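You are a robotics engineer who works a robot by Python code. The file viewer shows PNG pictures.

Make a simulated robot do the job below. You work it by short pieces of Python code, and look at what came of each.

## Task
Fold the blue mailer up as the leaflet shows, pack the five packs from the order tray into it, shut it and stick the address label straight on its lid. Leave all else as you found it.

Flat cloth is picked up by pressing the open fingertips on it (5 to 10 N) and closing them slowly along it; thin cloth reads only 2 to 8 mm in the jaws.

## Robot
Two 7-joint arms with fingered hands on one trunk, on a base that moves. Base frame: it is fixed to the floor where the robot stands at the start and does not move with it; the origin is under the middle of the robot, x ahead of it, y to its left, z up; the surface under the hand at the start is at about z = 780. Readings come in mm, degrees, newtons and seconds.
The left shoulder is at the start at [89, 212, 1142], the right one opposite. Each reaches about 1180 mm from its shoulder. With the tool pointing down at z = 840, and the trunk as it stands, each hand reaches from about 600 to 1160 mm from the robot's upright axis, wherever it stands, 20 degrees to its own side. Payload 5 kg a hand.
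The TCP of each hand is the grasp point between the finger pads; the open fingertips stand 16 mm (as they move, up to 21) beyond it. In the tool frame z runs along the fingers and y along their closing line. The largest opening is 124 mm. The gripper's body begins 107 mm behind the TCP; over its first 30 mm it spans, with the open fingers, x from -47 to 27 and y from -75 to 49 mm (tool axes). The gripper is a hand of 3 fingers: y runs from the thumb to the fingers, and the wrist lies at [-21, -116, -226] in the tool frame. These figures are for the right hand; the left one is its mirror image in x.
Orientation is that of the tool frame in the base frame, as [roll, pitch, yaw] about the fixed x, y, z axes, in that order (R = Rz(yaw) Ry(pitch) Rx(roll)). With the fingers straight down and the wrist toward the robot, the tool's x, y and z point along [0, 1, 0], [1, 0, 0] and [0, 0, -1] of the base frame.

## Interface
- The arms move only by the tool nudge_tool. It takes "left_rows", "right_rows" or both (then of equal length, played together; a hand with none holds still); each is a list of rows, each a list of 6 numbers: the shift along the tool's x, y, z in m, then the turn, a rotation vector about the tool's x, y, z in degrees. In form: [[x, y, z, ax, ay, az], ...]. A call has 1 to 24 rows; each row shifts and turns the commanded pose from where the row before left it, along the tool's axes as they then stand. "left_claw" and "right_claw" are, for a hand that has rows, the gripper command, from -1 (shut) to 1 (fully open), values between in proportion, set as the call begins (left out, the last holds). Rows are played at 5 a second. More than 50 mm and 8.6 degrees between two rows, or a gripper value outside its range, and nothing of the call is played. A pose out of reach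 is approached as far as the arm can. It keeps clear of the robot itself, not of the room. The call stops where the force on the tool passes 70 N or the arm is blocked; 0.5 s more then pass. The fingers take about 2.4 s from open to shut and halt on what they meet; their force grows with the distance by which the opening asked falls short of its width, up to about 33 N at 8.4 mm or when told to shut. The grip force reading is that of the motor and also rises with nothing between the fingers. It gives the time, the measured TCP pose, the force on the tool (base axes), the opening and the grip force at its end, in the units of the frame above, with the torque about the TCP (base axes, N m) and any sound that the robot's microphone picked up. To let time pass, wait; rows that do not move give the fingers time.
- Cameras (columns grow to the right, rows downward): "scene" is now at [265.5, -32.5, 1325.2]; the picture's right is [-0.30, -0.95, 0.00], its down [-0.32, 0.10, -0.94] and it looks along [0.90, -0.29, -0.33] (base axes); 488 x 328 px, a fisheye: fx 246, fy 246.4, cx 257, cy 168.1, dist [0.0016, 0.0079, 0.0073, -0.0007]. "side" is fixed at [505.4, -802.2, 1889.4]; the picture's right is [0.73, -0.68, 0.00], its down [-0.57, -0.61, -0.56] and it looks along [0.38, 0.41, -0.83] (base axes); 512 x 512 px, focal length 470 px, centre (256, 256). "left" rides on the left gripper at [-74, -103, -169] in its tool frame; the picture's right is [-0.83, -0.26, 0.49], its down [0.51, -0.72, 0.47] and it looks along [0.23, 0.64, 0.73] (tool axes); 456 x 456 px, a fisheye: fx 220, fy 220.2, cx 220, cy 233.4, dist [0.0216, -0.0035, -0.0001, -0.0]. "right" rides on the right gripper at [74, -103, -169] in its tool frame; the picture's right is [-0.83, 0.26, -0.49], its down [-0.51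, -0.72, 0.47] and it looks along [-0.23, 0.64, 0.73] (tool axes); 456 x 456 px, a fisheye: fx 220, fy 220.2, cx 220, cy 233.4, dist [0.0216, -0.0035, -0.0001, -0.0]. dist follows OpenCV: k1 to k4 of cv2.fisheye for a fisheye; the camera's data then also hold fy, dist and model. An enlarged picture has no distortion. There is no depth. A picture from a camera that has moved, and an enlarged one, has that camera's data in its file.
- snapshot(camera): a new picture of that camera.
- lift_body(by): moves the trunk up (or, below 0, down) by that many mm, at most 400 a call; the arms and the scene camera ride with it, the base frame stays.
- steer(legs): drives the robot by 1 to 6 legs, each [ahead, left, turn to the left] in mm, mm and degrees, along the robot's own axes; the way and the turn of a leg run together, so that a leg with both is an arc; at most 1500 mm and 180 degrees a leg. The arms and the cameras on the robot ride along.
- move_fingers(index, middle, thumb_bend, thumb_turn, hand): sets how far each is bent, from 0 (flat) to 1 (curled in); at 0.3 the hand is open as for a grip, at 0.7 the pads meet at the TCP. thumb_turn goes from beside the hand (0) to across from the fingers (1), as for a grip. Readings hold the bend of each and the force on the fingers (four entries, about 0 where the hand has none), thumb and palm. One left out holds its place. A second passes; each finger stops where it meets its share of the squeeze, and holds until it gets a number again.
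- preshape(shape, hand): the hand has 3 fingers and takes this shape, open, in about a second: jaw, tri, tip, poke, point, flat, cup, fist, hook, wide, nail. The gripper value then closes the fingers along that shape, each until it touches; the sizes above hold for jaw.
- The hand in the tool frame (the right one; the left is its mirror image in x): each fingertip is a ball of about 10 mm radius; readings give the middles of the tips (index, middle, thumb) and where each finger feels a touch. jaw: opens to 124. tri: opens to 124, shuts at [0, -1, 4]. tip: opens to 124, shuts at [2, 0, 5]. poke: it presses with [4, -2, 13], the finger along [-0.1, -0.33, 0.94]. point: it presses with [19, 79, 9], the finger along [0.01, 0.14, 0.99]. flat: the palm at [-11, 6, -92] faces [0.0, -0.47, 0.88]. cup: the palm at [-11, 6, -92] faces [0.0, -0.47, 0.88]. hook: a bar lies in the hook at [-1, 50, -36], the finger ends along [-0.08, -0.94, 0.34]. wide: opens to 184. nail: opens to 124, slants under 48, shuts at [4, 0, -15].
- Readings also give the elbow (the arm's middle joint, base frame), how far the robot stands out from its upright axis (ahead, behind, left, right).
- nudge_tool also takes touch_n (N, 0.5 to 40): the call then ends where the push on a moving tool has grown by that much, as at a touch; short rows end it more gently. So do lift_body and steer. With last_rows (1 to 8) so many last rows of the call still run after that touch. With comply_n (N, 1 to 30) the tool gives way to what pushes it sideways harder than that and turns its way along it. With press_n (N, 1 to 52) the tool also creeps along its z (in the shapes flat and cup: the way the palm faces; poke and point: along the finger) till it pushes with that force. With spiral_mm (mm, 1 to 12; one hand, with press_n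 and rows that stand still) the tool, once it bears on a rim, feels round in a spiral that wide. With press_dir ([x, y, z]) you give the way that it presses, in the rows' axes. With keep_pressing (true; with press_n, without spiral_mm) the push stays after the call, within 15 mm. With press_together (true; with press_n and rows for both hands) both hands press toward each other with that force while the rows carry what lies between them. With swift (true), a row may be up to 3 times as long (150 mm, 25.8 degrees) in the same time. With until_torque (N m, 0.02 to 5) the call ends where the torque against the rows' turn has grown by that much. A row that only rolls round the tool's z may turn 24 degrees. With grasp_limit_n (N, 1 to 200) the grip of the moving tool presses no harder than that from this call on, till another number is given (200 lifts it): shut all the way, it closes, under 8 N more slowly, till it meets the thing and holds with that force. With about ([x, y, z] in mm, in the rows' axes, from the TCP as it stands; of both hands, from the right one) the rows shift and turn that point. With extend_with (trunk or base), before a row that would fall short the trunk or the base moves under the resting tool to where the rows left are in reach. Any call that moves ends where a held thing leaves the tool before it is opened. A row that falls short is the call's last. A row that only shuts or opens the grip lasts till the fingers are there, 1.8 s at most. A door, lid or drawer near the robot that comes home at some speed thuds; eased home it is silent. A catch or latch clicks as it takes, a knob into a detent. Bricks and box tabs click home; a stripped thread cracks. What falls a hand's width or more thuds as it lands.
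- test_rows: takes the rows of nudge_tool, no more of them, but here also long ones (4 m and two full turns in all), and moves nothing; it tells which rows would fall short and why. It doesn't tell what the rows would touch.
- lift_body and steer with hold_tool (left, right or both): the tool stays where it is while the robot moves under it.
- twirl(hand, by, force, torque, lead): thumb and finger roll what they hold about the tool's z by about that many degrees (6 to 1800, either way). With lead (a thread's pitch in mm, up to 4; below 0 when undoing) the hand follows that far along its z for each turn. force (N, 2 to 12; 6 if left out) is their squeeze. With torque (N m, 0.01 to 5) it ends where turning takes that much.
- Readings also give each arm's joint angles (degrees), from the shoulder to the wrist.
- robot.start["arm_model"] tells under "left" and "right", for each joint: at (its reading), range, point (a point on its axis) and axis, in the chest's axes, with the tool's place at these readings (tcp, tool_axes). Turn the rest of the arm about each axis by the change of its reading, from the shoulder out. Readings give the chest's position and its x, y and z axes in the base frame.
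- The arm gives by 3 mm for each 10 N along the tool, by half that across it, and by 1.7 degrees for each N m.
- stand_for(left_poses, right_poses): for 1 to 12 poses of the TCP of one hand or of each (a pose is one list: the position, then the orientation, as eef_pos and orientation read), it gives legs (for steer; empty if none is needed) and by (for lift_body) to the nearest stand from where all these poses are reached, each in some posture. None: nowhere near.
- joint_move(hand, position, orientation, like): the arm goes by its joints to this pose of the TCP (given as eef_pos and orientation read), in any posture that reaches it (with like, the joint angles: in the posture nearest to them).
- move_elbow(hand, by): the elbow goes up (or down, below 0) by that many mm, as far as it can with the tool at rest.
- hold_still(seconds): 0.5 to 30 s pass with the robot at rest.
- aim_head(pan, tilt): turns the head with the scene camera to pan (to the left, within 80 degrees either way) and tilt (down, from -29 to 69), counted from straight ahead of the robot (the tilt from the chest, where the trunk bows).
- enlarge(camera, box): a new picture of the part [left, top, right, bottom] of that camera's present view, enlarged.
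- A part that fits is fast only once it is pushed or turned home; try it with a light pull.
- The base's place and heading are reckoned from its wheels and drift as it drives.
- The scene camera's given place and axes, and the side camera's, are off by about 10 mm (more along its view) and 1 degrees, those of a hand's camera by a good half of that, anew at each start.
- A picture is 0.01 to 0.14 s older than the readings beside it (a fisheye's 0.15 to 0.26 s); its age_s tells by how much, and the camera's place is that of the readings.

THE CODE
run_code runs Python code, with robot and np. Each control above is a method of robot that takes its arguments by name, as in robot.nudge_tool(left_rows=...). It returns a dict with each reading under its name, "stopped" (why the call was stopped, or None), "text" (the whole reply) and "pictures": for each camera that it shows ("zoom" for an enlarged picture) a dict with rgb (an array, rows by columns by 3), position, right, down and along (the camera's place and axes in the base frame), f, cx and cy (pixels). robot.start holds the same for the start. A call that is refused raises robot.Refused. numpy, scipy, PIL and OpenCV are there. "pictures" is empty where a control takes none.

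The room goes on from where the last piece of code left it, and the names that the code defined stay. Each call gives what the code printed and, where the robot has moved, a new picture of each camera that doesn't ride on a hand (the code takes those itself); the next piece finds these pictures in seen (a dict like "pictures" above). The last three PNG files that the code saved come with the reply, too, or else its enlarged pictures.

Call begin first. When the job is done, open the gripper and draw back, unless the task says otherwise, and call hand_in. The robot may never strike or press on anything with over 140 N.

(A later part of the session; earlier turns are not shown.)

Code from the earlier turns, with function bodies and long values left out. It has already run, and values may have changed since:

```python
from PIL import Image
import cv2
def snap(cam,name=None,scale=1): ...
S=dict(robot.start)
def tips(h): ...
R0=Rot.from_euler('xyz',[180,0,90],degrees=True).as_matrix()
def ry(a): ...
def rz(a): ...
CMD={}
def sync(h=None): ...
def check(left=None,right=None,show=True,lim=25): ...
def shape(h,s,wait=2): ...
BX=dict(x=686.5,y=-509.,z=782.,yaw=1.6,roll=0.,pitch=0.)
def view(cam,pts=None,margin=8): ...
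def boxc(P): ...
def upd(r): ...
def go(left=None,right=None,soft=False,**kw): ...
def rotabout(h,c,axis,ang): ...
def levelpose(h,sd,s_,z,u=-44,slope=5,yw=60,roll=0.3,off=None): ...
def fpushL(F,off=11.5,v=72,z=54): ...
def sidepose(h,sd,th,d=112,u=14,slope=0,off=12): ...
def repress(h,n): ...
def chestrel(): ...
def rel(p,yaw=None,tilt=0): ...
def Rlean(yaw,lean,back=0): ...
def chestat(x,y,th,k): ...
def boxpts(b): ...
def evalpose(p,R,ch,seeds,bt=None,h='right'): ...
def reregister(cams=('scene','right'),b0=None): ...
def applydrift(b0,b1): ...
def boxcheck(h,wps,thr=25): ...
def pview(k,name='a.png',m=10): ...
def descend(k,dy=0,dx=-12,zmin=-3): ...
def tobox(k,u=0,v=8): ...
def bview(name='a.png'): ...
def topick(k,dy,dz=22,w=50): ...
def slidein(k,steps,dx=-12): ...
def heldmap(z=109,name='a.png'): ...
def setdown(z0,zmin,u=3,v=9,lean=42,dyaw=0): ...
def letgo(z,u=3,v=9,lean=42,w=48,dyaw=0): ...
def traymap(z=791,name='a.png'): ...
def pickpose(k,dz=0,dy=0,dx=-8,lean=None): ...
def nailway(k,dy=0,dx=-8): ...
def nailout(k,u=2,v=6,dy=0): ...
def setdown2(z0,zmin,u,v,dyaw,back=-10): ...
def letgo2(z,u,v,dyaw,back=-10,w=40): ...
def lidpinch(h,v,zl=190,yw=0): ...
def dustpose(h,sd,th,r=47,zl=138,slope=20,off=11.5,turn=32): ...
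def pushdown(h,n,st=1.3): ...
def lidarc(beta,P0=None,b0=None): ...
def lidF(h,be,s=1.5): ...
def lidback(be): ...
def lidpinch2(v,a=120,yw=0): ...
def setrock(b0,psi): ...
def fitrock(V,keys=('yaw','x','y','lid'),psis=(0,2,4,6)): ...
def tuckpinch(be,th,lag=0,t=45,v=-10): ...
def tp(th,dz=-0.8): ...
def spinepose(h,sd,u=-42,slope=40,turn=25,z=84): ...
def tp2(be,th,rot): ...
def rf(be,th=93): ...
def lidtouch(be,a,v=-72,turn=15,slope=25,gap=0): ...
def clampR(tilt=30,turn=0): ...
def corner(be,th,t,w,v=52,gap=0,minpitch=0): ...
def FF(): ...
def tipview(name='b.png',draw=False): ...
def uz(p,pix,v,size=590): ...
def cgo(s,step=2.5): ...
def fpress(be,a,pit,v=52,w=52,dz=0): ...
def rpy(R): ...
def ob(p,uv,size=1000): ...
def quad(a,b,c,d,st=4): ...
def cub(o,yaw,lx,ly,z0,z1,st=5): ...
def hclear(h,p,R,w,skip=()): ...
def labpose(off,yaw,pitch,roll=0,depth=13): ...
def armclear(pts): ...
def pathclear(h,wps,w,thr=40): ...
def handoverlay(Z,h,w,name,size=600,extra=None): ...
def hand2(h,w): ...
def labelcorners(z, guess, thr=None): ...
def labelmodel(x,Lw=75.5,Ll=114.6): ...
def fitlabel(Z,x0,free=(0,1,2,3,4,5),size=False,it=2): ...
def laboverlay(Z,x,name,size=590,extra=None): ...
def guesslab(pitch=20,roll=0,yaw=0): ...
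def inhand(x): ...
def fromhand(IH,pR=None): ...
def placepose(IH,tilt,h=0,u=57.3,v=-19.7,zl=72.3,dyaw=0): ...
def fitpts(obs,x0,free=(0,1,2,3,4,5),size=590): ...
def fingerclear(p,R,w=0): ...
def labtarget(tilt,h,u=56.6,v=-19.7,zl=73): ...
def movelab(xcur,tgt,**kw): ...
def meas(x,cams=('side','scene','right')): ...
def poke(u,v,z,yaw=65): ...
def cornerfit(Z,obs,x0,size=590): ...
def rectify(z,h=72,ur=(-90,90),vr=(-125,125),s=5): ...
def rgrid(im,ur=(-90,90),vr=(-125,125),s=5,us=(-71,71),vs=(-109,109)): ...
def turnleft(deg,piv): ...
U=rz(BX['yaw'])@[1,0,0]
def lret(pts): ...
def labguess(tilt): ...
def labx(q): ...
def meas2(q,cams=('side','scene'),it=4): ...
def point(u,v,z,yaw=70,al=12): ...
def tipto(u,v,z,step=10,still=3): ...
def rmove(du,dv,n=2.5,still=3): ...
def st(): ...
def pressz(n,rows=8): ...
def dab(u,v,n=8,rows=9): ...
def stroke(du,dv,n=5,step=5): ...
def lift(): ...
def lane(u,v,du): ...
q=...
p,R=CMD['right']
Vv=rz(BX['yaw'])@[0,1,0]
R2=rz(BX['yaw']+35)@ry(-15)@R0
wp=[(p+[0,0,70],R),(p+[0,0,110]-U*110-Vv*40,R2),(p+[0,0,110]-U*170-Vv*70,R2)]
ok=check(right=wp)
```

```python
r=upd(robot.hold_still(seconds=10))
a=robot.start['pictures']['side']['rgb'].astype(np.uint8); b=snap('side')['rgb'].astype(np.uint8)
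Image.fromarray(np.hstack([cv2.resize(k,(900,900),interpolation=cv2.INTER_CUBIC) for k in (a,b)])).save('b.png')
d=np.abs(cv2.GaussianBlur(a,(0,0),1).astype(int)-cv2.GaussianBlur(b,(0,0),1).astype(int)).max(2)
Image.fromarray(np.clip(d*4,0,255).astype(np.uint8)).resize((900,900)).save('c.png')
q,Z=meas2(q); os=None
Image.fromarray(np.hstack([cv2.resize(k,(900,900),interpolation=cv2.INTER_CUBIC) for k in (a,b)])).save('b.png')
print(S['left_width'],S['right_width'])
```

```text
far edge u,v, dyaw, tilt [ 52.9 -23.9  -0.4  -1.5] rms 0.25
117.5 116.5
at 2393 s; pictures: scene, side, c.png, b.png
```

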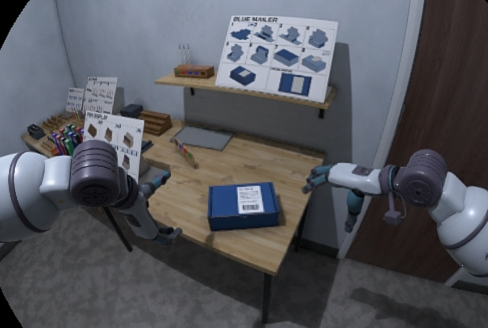

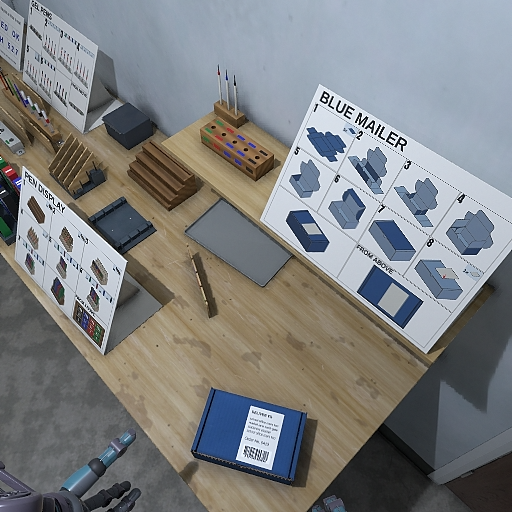

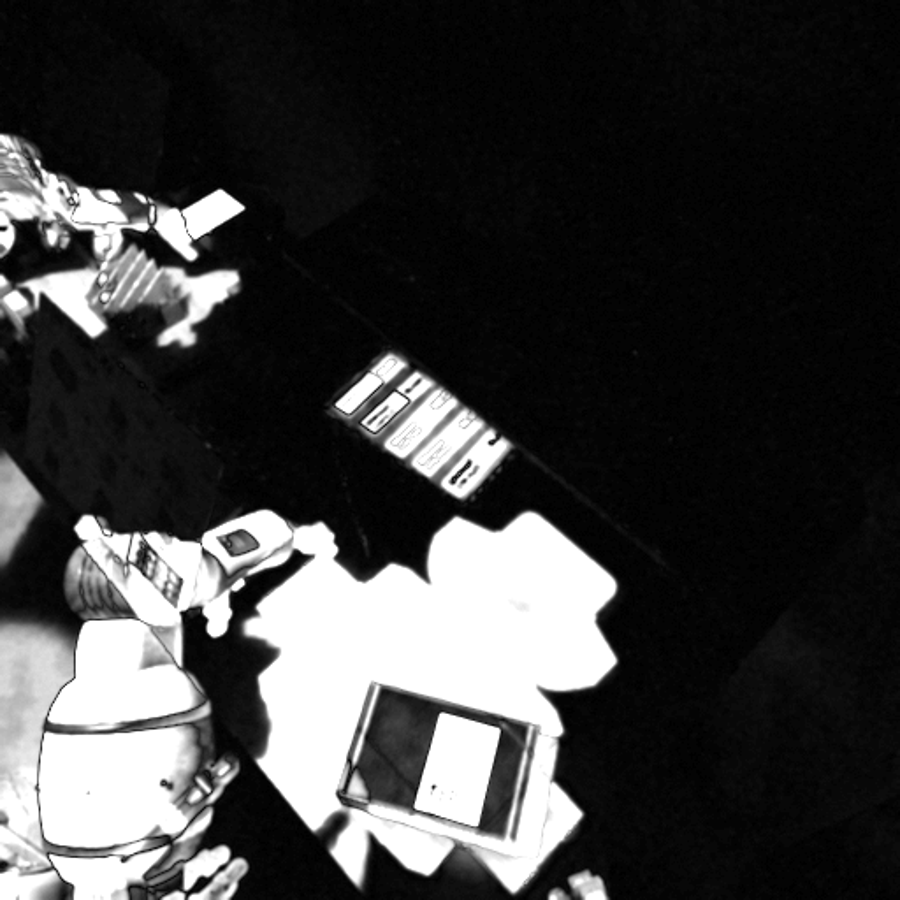

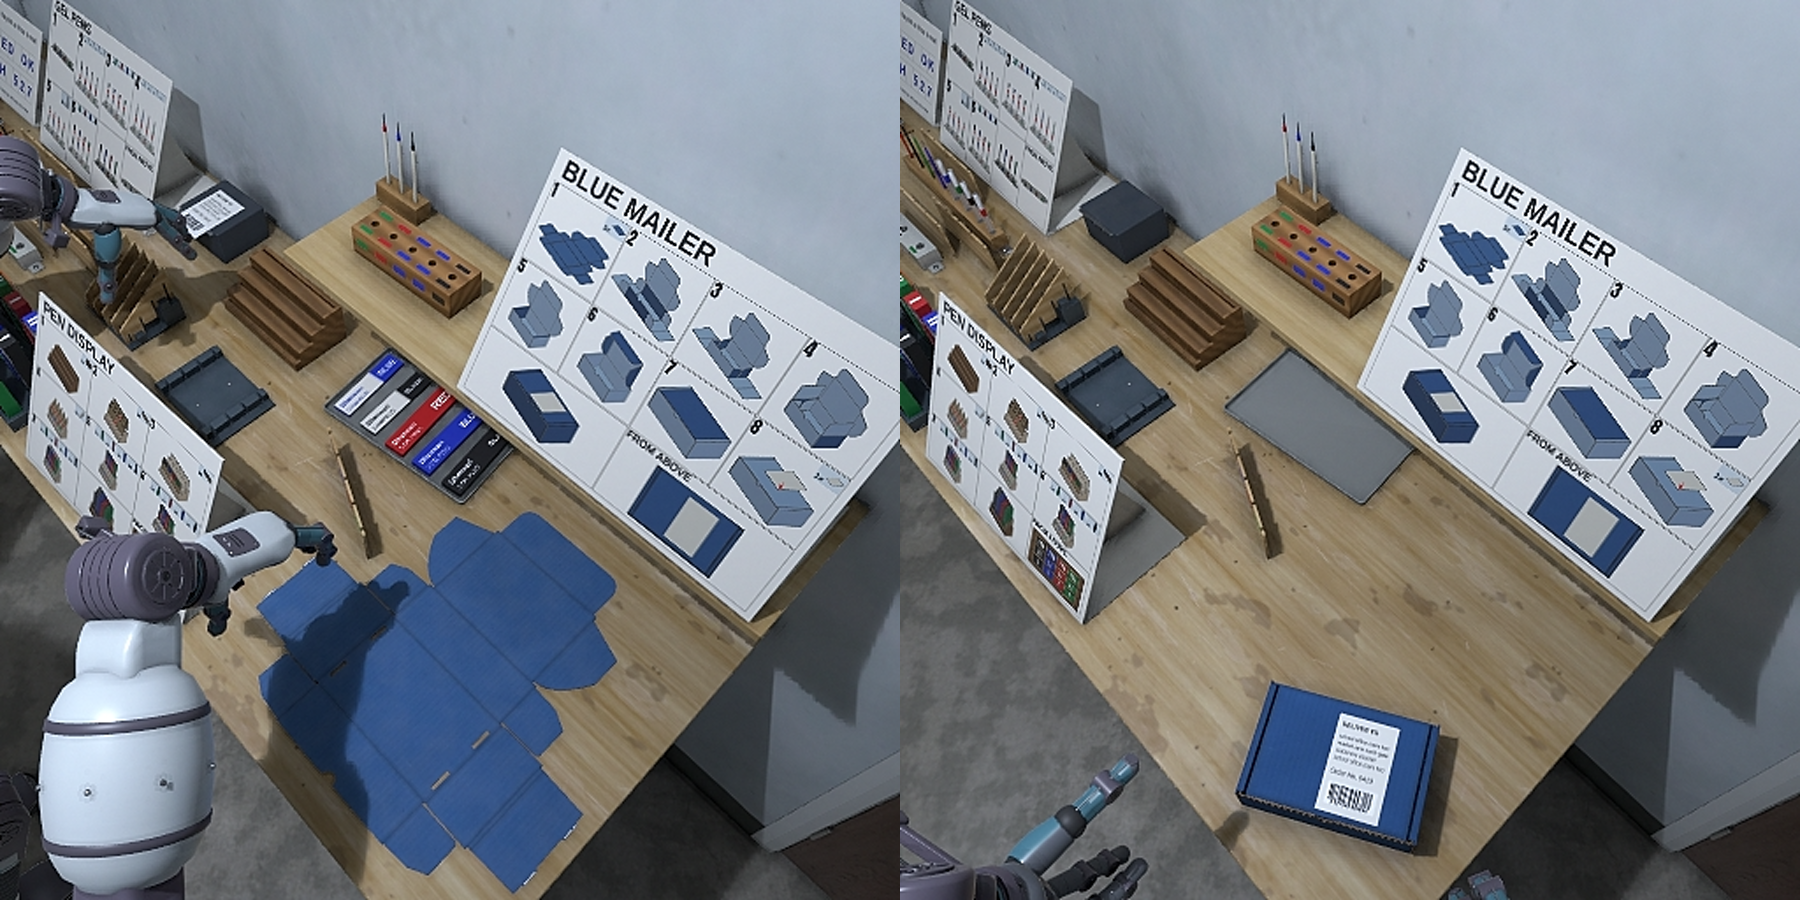

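Request:
hand_in()

```text
Handed in.
```

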